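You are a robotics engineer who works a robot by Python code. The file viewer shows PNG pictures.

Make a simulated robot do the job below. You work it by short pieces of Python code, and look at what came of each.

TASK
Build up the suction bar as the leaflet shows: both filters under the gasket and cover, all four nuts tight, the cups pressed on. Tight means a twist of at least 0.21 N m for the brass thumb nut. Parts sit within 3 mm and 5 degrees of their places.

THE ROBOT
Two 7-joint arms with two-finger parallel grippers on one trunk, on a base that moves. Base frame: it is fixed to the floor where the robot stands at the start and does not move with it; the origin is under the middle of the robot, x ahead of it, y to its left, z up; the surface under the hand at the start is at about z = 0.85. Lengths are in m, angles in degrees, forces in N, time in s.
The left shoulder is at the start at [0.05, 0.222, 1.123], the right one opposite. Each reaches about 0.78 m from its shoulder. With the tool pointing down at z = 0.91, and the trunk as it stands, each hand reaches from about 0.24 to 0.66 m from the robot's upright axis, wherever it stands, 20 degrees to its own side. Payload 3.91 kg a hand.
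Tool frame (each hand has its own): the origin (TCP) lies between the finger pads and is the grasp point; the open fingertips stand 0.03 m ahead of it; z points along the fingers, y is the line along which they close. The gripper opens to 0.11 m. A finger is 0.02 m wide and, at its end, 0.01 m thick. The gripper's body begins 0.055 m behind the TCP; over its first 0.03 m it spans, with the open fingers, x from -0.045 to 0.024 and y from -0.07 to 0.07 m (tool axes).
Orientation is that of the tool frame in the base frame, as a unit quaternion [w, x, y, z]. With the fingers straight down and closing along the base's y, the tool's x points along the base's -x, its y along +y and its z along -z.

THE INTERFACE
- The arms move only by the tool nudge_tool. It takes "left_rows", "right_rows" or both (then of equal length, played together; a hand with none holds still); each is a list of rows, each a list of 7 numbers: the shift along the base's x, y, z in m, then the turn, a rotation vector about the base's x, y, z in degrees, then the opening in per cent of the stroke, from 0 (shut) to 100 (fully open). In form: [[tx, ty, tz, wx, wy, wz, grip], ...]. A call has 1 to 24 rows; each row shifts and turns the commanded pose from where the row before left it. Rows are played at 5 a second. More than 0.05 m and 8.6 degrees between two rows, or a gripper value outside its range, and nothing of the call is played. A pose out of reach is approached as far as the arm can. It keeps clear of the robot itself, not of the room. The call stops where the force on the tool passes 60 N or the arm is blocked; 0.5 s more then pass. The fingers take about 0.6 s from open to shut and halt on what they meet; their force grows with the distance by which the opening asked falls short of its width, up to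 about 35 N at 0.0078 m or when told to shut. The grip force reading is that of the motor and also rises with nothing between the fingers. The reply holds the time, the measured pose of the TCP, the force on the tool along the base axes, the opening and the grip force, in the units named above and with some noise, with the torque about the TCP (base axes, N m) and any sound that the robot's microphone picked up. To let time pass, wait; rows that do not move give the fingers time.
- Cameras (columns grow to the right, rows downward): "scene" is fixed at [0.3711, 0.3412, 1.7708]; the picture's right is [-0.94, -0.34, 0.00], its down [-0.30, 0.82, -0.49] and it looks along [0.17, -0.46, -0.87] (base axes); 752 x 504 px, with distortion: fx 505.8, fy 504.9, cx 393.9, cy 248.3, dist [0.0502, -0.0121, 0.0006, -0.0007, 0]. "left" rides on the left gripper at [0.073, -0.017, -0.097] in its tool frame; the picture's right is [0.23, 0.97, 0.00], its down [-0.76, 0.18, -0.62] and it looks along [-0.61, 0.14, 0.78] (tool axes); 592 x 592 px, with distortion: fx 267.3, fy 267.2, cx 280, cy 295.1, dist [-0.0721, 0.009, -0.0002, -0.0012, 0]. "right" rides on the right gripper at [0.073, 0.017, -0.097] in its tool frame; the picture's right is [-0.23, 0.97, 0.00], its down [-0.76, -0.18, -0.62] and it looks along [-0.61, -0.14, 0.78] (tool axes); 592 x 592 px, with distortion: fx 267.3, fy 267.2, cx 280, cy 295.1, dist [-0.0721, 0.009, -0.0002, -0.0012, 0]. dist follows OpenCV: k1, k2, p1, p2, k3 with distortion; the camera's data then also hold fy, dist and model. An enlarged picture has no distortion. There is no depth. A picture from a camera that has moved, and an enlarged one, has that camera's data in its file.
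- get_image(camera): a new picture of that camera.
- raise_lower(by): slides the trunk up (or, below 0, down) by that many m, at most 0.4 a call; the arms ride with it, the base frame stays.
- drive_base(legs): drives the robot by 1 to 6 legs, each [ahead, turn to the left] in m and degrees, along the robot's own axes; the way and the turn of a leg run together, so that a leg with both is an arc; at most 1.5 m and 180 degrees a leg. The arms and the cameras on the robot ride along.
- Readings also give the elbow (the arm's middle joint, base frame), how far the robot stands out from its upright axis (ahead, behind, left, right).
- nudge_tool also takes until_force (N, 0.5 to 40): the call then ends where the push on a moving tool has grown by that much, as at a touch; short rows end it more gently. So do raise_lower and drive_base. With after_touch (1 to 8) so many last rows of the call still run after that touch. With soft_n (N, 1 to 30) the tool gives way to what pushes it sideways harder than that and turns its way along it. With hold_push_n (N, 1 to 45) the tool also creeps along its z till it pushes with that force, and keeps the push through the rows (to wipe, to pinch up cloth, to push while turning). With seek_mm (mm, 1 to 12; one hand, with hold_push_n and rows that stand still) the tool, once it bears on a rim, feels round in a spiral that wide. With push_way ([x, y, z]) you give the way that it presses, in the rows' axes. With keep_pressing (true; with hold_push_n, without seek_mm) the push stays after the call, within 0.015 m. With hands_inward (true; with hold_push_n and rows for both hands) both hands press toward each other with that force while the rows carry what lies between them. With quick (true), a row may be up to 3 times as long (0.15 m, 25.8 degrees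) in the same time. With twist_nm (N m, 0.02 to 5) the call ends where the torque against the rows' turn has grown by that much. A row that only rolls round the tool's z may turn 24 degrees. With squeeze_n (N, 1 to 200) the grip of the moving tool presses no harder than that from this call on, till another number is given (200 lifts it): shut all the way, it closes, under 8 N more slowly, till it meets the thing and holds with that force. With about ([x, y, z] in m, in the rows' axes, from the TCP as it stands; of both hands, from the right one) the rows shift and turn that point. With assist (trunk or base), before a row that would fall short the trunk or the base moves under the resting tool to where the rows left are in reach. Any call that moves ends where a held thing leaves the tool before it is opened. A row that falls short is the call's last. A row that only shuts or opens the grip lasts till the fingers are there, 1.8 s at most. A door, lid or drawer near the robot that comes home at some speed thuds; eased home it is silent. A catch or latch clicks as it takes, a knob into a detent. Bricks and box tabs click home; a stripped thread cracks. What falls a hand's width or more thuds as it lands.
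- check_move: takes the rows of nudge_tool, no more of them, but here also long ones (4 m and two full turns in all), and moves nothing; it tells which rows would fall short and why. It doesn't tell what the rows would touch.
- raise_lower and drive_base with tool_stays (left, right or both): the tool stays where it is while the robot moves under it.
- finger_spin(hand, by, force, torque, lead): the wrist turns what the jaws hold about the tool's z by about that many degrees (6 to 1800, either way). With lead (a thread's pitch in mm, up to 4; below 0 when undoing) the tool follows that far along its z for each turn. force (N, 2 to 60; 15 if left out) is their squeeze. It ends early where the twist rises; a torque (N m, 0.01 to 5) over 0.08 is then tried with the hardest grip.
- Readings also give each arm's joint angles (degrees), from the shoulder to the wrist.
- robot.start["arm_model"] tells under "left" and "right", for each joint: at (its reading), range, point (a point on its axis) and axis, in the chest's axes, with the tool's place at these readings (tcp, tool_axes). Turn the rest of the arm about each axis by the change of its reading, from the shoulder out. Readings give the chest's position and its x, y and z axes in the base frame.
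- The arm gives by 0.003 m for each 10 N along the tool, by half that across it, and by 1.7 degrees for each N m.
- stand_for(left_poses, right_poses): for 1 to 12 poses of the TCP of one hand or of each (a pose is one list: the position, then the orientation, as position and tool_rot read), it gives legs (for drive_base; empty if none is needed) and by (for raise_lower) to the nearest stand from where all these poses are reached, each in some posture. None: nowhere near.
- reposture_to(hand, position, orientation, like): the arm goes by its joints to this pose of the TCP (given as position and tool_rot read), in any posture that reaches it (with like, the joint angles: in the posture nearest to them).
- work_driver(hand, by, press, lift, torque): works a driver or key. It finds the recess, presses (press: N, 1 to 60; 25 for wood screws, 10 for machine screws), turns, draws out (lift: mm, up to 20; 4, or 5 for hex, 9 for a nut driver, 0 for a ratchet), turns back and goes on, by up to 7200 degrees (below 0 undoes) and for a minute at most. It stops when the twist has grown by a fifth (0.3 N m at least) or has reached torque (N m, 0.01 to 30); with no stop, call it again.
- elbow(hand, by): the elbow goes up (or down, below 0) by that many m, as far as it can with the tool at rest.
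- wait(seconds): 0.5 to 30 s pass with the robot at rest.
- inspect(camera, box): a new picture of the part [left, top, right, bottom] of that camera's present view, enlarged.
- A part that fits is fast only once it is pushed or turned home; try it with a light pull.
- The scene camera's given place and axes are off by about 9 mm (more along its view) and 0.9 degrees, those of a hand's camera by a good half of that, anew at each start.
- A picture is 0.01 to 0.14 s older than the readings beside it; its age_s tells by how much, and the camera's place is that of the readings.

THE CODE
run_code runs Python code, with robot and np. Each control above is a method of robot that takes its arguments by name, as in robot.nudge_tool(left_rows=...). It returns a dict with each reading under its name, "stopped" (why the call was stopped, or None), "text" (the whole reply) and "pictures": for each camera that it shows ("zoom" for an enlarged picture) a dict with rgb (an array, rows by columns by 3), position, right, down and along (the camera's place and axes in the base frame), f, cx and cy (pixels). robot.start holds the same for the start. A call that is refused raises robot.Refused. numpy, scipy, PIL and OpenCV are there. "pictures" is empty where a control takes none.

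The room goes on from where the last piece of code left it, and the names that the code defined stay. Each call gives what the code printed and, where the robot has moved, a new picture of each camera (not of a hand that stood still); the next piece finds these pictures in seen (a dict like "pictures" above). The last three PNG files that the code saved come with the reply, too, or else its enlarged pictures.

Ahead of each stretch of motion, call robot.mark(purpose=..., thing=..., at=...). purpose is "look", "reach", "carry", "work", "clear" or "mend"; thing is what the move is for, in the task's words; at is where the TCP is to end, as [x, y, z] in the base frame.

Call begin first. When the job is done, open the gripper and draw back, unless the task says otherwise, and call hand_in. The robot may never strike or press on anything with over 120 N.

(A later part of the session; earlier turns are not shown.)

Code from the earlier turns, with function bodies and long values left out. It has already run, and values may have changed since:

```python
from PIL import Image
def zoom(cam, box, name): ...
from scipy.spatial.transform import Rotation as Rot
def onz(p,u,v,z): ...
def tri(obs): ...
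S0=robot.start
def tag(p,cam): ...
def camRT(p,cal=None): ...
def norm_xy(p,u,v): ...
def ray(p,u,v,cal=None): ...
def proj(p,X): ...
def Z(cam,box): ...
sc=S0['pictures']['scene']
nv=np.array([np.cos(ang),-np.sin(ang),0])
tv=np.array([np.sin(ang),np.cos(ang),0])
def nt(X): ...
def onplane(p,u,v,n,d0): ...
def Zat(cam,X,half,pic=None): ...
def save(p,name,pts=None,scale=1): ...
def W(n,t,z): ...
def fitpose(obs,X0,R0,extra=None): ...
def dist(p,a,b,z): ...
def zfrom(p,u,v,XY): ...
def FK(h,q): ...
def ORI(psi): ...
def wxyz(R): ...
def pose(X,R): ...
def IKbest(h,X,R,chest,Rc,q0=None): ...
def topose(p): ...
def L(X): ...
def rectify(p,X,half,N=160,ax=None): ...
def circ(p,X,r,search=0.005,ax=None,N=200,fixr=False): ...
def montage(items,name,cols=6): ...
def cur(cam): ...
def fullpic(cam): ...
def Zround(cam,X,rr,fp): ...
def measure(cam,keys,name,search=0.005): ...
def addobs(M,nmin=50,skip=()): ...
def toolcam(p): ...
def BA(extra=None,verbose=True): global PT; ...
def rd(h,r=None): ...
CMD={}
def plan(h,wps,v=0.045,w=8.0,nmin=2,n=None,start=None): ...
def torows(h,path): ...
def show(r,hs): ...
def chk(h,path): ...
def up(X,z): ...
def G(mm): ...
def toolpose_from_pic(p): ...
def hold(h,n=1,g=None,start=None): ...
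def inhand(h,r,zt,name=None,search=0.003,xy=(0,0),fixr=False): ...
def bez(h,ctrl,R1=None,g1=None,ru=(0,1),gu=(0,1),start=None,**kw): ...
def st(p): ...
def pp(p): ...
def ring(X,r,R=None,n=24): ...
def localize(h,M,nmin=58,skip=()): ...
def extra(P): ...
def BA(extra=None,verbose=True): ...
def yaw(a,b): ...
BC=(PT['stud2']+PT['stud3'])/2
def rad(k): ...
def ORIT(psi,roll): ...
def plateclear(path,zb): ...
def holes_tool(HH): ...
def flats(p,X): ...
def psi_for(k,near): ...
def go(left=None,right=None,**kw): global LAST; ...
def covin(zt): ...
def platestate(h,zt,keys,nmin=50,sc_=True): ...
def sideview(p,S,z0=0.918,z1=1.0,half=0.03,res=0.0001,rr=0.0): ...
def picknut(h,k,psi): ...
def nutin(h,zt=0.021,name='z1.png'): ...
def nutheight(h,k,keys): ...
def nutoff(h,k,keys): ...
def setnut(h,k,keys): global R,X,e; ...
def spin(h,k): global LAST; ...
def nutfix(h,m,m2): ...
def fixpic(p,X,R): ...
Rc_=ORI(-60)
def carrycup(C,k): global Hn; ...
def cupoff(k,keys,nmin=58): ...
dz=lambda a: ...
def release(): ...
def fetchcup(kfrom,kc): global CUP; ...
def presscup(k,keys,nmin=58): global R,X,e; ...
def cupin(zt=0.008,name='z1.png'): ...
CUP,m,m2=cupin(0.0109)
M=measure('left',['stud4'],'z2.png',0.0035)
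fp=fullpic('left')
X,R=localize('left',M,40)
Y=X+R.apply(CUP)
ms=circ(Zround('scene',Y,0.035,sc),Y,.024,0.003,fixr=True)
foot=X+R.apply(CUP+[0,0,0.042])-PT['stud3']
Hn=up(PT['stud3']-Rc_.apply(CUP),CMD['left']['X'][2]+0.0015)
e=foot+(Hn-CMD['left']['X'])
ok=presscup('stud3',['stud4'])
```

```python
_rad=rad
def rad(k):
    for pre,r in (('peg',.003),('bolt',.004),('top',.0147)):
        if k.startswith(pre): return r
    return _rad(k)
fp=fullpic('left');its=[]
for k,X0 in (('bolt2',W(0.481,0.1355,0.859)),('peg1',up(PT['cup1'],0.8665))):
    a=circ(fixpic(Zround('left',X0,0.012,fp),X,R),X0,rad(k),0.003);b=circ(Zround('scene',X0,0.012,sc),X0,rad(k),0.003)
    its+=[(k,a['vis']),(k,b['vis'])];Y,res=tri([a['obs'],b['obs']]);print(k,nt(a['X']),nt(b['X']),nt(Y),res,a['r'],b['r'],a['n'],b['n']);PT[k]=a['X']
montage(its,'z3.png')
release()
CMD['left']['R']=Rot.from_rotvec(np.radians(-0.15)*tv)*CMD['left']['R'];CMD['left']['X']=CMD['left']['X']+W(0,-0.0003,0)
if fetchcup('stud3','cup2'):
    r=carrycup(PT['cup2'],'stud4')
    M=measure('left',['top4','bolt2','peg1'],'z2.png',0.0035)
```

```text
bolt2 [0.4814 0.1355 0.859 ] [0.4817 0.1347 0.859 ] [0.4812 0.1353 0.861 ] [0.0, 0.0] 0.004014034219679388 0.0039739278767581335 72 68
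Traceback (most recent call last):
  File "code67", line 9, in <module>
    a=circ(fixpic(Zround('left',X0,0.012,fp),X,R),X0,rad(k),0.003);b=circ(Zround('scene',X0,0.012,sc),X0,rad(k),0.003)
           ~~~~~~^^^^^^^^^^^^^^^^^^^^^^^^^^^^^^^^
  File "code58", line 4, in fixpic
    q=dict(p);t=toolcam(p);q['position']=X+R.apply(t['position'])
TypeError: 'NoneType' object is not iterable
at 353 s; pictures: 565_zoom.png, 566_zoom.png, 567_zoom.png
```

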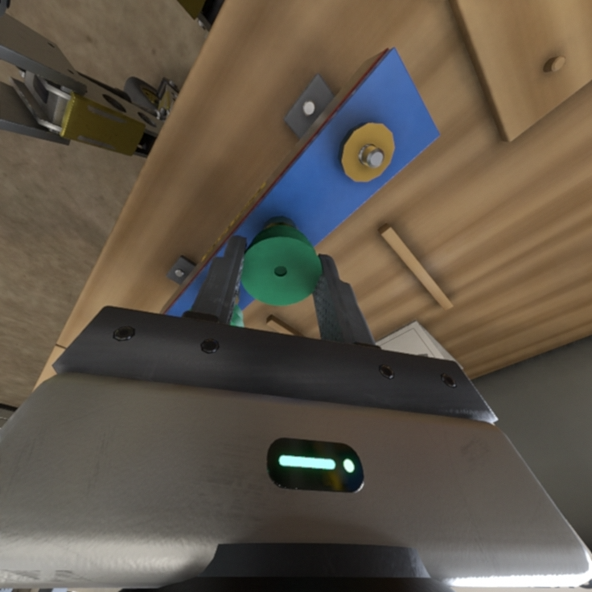

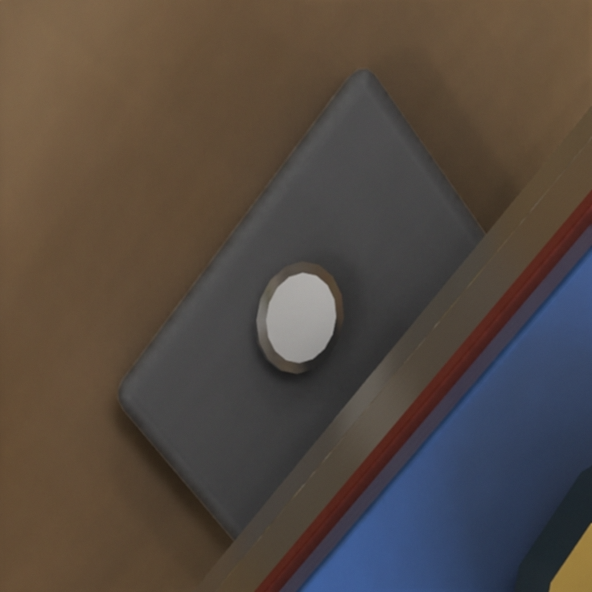

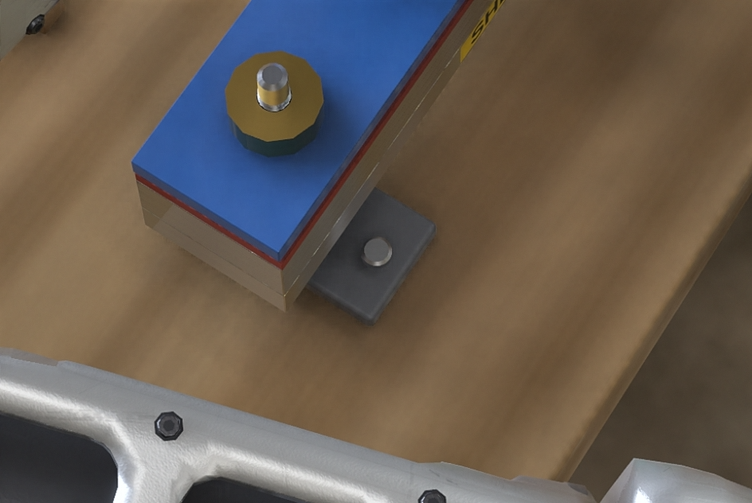

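```python
PT['bolt2']=W(0.4812,0.1353,0.8605)
X0=up(PT['cup3'],0.8665);a=circ(fixpic(Zround('left',X0,0.012,fp),X,R),X0,0.0035,0.003);print(nt(a['X']),a['r'],a['n']);montage([('peg3',a['vis'])],'z3.png')
PT['peg3']=a['X'];PT['peg1']=up(PT['cup1'],0.8665)
release()
CMD['left']['R']=Rot.from_rotvec(np.radians(-0.15)*tv)*CMD['left']['R'];CMD['left']['X']=CMD['left']['X']+W(0,-0.0003,0)
if fetchcup('stud3','cup2'):
    r=carrycup(PT['cup2'],'stud4')
    M=measure('left',['top4','bolt2'],'z2.png',0.0035)
    X,R=localize('left',M,25)
    CUP,m,m2=cupin(CUP[2])
    Y=X+R.apply(CUP);ms=circ(Zround('scene',Y,0.035,sc),Y,.024,0.003,fixr=True);print('scene rim',nt(ms['X']-PT['stud4'])*1000,ms['n'],'hand rim',nt(Y-PT['stud4'])*1000)
    e=X+R.apply(CUP+[0,0,0.042])-PT['stud4'];print('foot',nt(e)*1000);montage([('scene',ms['vis'])],'z3.png')
```

```text
[0.5942 0.2748 0.8665] 0.003489515020377033 34
t 354.1 stopped: None
  left nt [0.5148 0.0623 1.0018] err [-0.7 -1.   0.5] rot [-60.2   0.   -0.3] F [-0.2  0.3 -0.5] T [-0.    0.01  0.02] w 0.0601 0.0 q [97.6, 24.2, -82.7, 121.4, 101.1, -95.2, 38.2]
  > left_mean force: [0.12, 0.14, -1.18]
  > right_mean force: [-0.43, 0.05, -0.09]
  > left joints allow a turn about the tool's z of: [210.0, -180.0]
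    [0.515 0.064 1.014] [-60.   0.  -0.] 60
    [0.515 0.077 1.043] [-60.   0.  -0.] 60
    [0.515 0.114 1.06 ] [-60.   0.  -0.] 60
    [0.515 0.155 1.062] [-60.   0.  -0.] 60
    [0.515 0.197 1.059] [-60.   0.  -0.] 60
    [0.515 0.237 1.05 ] [-60.   0.  -0.] 60
    [0.515 0.277 1.038] [-60.   0.  -0.] 60
    [0.514 0.313 1.018] [-60.   0.  -0.] 60
    [0.514 0.341 0.988] [-60.   0.  -0.] 60
    [0.514 0.353 0.948] [-60.   0.  -0.] 60
    [0.514 0.355 0.918] [-60.   0.  -0.] 60
    [0.514 0.355 0.907] [-60.   0.   0.] 60
every row is in reach
t 357.0 stopped: None
  left nt [0.5143 0.3529 0.9074] err [ 0.1 -2.4  0.3] rot [-60.2   0.   -0.3] F [ 0.2  0.3 -0.5] T [ 0.02  0.04 -0.02] w 0.0601 0.0 q [80.8, 86.9, -86.5, 131.6, 85.7, -85.9, -15.2]
  > left joints allow a turn about the tool's z of: [150.0, -180.0]
  in hand [2.37 0.91 8.  ] r 23.88 68 by size [2.02 1.01 8.54]
  in hand [1.99 1.   8.54] r 23.99 68 by size [1.96 1.   8.59]
  in hand [ 1.91  1.05 12.59] r 3.96 72 by size [ 1.23  1.25 13.66]
t 357.9 stopped: None
  left nt [0.5145 0.353  0.9072] err [ 0.2 -2.2  0.1] rot [-60.2   0.   -0.3] F [ 0.2 -0.5 -0.7] T [-0.02 -0.   -0.05] w 0.0449 27.0 q [80.8, 86.9, -86.5, 131.6, 85.7, -85.9, -15.2]
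  > left_mean force: [-0.04, -0.34, 0.05]
  > right_mean force: [0.11, 0.08, 0.13]
  > left joints allow a turn about the tool's z of: [150.0, -180.0]
  in hand [ 2.17 -0.03  8.  ] r 23.94 62 by size [2.   0.02 8.27]
  in hand [ 1.93  0.05 12.27] r 3.96 72 by size [ 1.26  0.23 13.33]
    [0.514 0.354 0.92 ] [-60.   0.   0.] 0
    [0.515 0.353 0.952] [-60.   0.   0.] 0
    [0.517 0.343 0.991] [-60.   0.   0.] 0
    [0.521 0.318 1.022] [-60.   0.   0.] 0
    [0.524 0.281 1.041] [-60.   0.   0.] 0
    [0.525 0.242 1.05 ] [-60.   0.   0.] 0
    [0.524 0.201 1.052] [-60.   0.   0.] 0
    [0.52  0.161 1.045] [-60.   0.   0.] 0
    [0.516 0.139 1.027] [-60.   0.   0.] 0
    [0.516 0.136 1.016] [-60.   0.   0.] 0
t 360.4 stopped: None
  left nt [0.5151 0.1371 1.0156] err [-1.   0.9 -0.8] rot [-60.2  -0.1  -0.3] F [ 0.4  0.1 -1.1] T [-0.    0.06 -0.01] w 0.0449 27.7 q [98.0, 39.9, -79.4, 128.6, 104.5, -98.3, 30.3]
  > left joints allow a turn about the tool's z of: [200.0, -180.0]
left top4 d(n,t) [-0.08 -0.05] r 14.72 35
left bolt2 d(n,t) [-0.15 -0.01] r 3.98 67
  loc left ['top4', 'bolt2'] vs cmd [-0.28  0.35 -0.1 ] [-0.04 -0.27 -0.24] vs reading [ 0.75 -0.57  0.7 ] res 0.3
  in hand [ 1.9  -0.04  8.27] r 24.02 60 by size [ 1.96 -0.05  8.18]
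  in hand [ 1.91  0.04 12.18] r 3.96 72 by size [ 1.15  0.24 13.39]
scene rim [-0.1169  1.3808 46.9758] 28 hand rim [-0.2807  0.283  46.9758]
foot [-0.0849  0.2527  4.9762]
at 360 s; pictures: scene, left, z2.png, z1.png, z3.png
```

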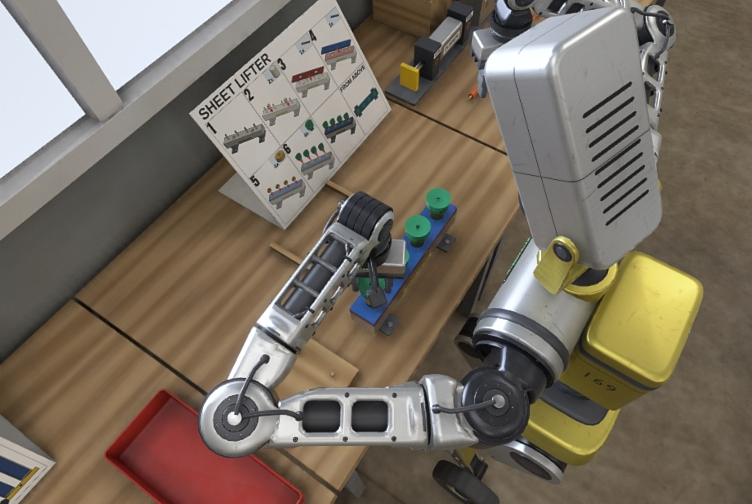

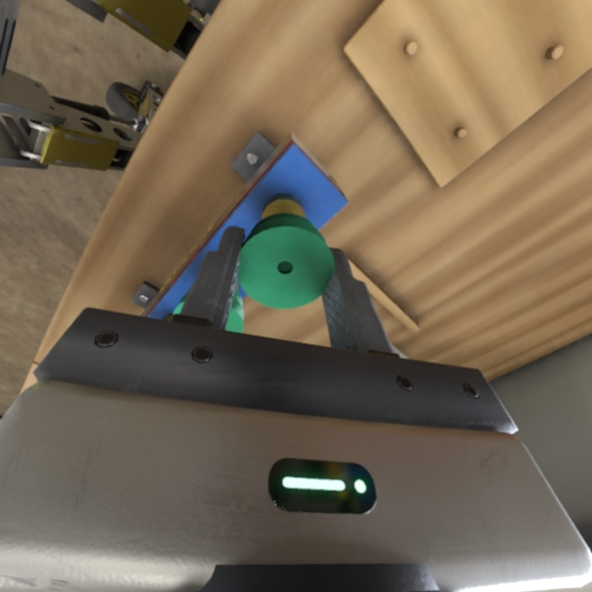

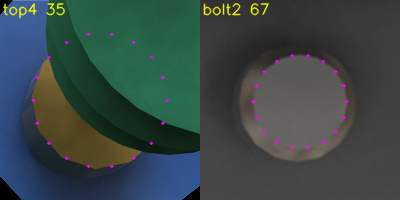

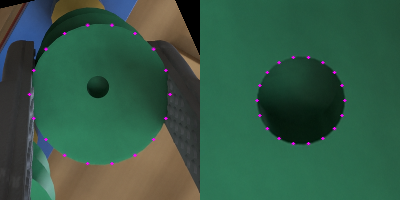

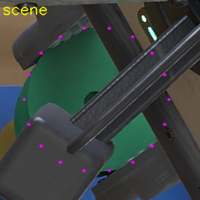

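```python
ok=presscup('stud4',None);print(ok)
```

```text
t 363.9 stopped: stopped in row 15 (left hand): the force on the tool changed by as much as was asked; the commanded pose now lies on the row's line, as far along as the tool got
  left nt [0.516  0.1368 0.9967] err [-0.2  0.8  0. ] rot [-60.3   0.   -0.3] F [-0.7  0.2  0.3] T [ 0.06 -0.11  0.05] w 0.0449 27.2 q [95.7, 40.0, -81.0, 129.7, 101.1, -96.9, 30.6]
  > left joints allow a turn about the tool's z of: [200.0, -140.0]
  > heard: snap
  > stopped in row 15 (left hand): the force on the tool changed by as much as was asked; the commanded pose now lies on the row's line, as far along as the tool got
t 365.0 stopped: None
  left nt [0.516  0.1368 0.9967] err [-0.2  0.8 -1.8] rot [-60.3   0.   -0.3] F [-0.2 -1.2 -6.7] T [ 0.03 -0.07  0.  ] w 0.0449 27.4 q [95.7, 40.0, -81.0, 129.7, 101.1, -96.9, 30.6]
  > left_mean force: [-0.48, -0.25, -6.16]
  > right_mean force: [-0.21, 0.15, 0.13]
  > left joints allow a turn about the tool's z of: [200.0, -140.0]
True
at 365 s; pictures: scene, left
```

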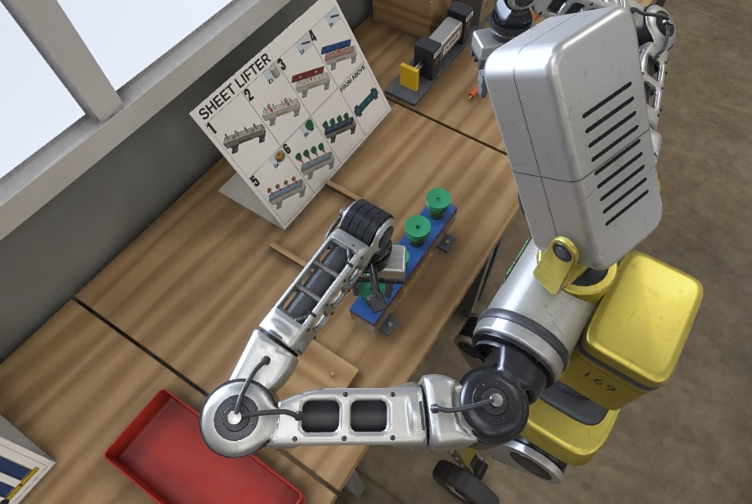

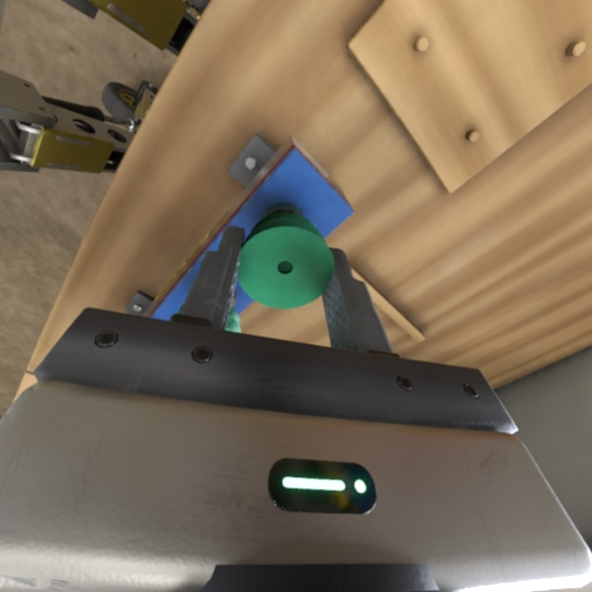

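```python
release()
Pk=W(.62,.33,1.11)
p=bez('left',[up(PT['stud4'],1.09),W(.55,.2,1.11),Pk],ORI(-30),100,ru=(0.2,1),gu=(0.3,1),v=0.042);chk('left',p)
robot.mark(purpose='clear',thing='cup',at=L(Pk))
go(left=p)
its=[]
for i in (1,2,3,4):
    Y=up(PT['stud%d'%i],0.9888);ms=circ(Zround('scene',Y,0.035,sc),Y,.024,0.003);its.append((str(i),ms['vis']));print(i,nt(ms['X']-Y)*1000,ms['r'],ms['n'])
montage(its,'z3.png')
save(Zround('scene',up(BC,.95),0.17,sc),'z1.png')
pz=Zround('left',up(BC,.95),0.12,fullpic('left'))
if pz is not None: save(pz,'z2.png')
```

```text
t 366.0 stopped: None
  left nt [0.5162 0.1369 0.9969] err [ 0.   0.8 -1.6] rot [-60.3   0.1  -0.4] F [ 0.  -0.6  0.6] T [ 0.02 -0.01  0.03] w 0.0599 0.0 q [95.7, 40.0, -81.0, 129.7, 101.1, -96.9, 30.6]
  > left_mean force: [-0.24, 0.14, -0.25]
  > right_mean force: [-0.01, 0.03, 0.05]
  > left joints allow a turn about the tool's z of: [200.0, -140.0]
every row is in reach
t 368.3 stopped: None
  left nt [0.6206 0.3298 1.1102] err [ 0.6 -0.2  0.2] rot [-30.2  -0.   -0.1] F [ 0.4 -0.6  0.6] T [ 0.03  0.02 -0.01] w 0.11 0.0 q [115.4, 60.5, -88.8, 99.2, 106.8, -110.6, 11.8]
  > left joints allow a turn about the tool's z of: [180.0, -160.0]
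1 [ 0.3397 -0.6995  0.    ] 0.023952458103806 72
2 [ 0.3393 -0.5986  0.    ] 0.023958351860023618 71
3 [ 0.3558 -0.5084  0.    ] 0.023964918495348625 70
4 [ 0.3154 -0.3426  0.    ] 0.023977733348766482 70
at 368 s; pictures: scene, left, z3.png, z1.png
```

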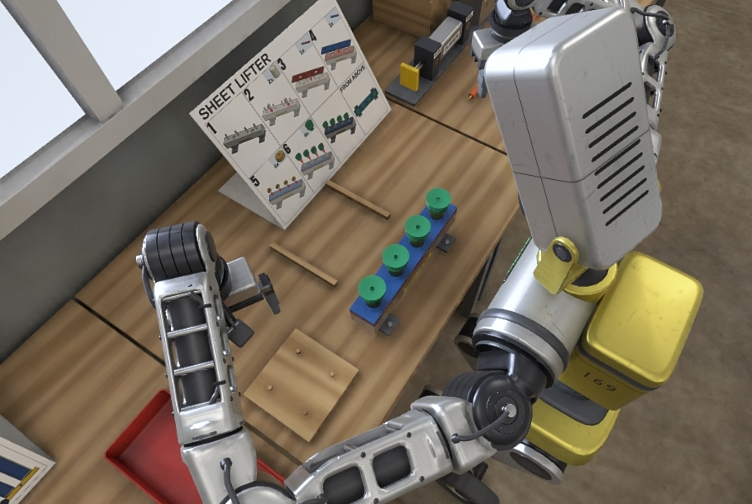

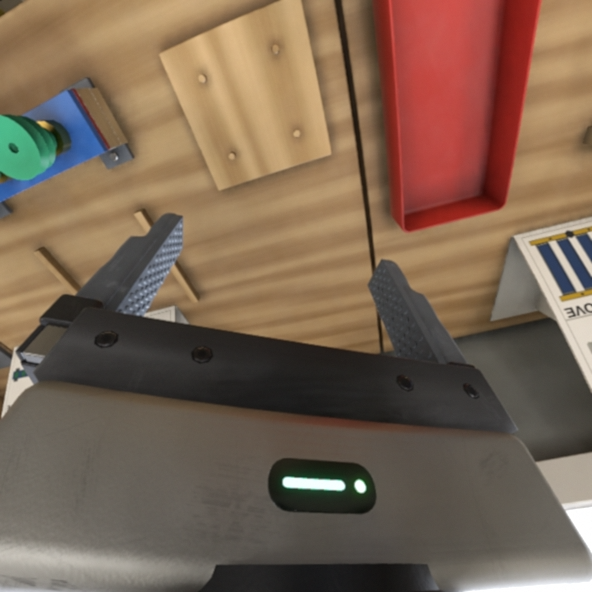

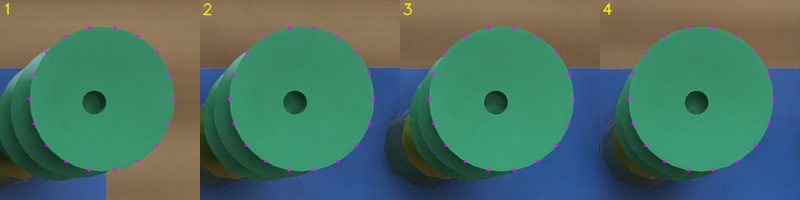

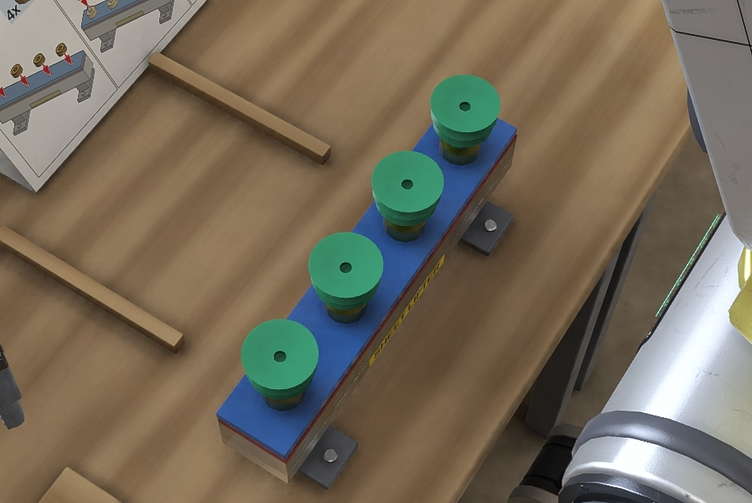

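```python
a=S0['pictures']['scene']['rgb'].astype(float);b=seen['scene']['rgb'].astype(float)
Image.fromarray(np.clip(np.abs(a-b)*3,0,255).astype(np.uint8)).save('z1.png')
save(Z('left',[0,70,140,210]),'z2.png')
```

```text
at 368 s; pictures: z1.png, z2.png
```

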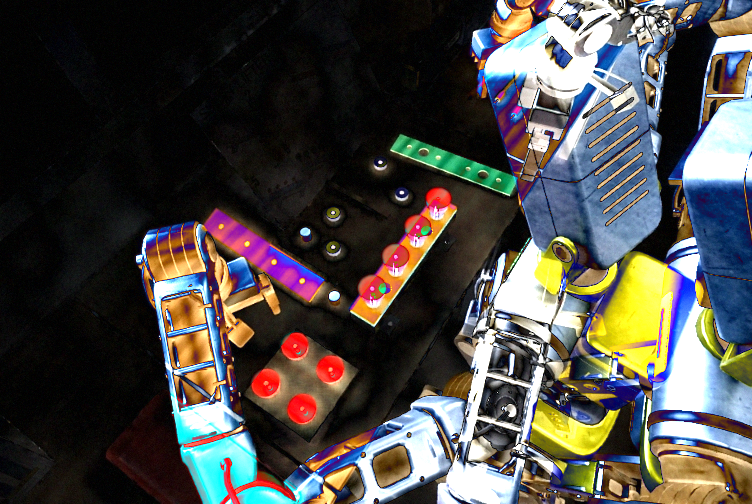

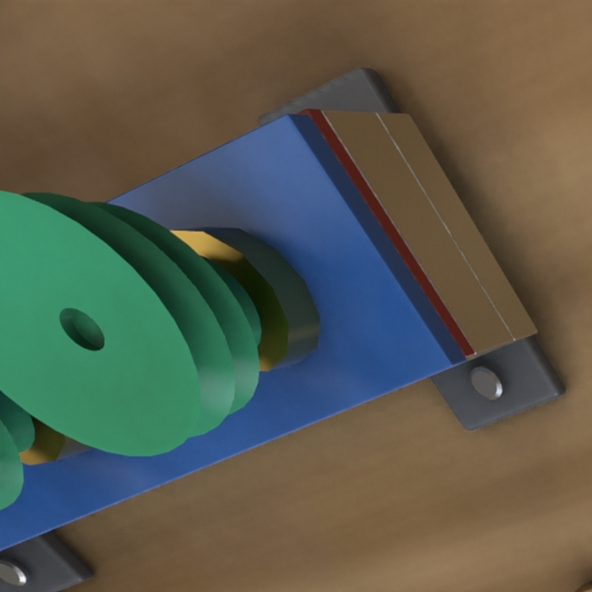

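Request:
hand_in()

```text
Handed in.
```

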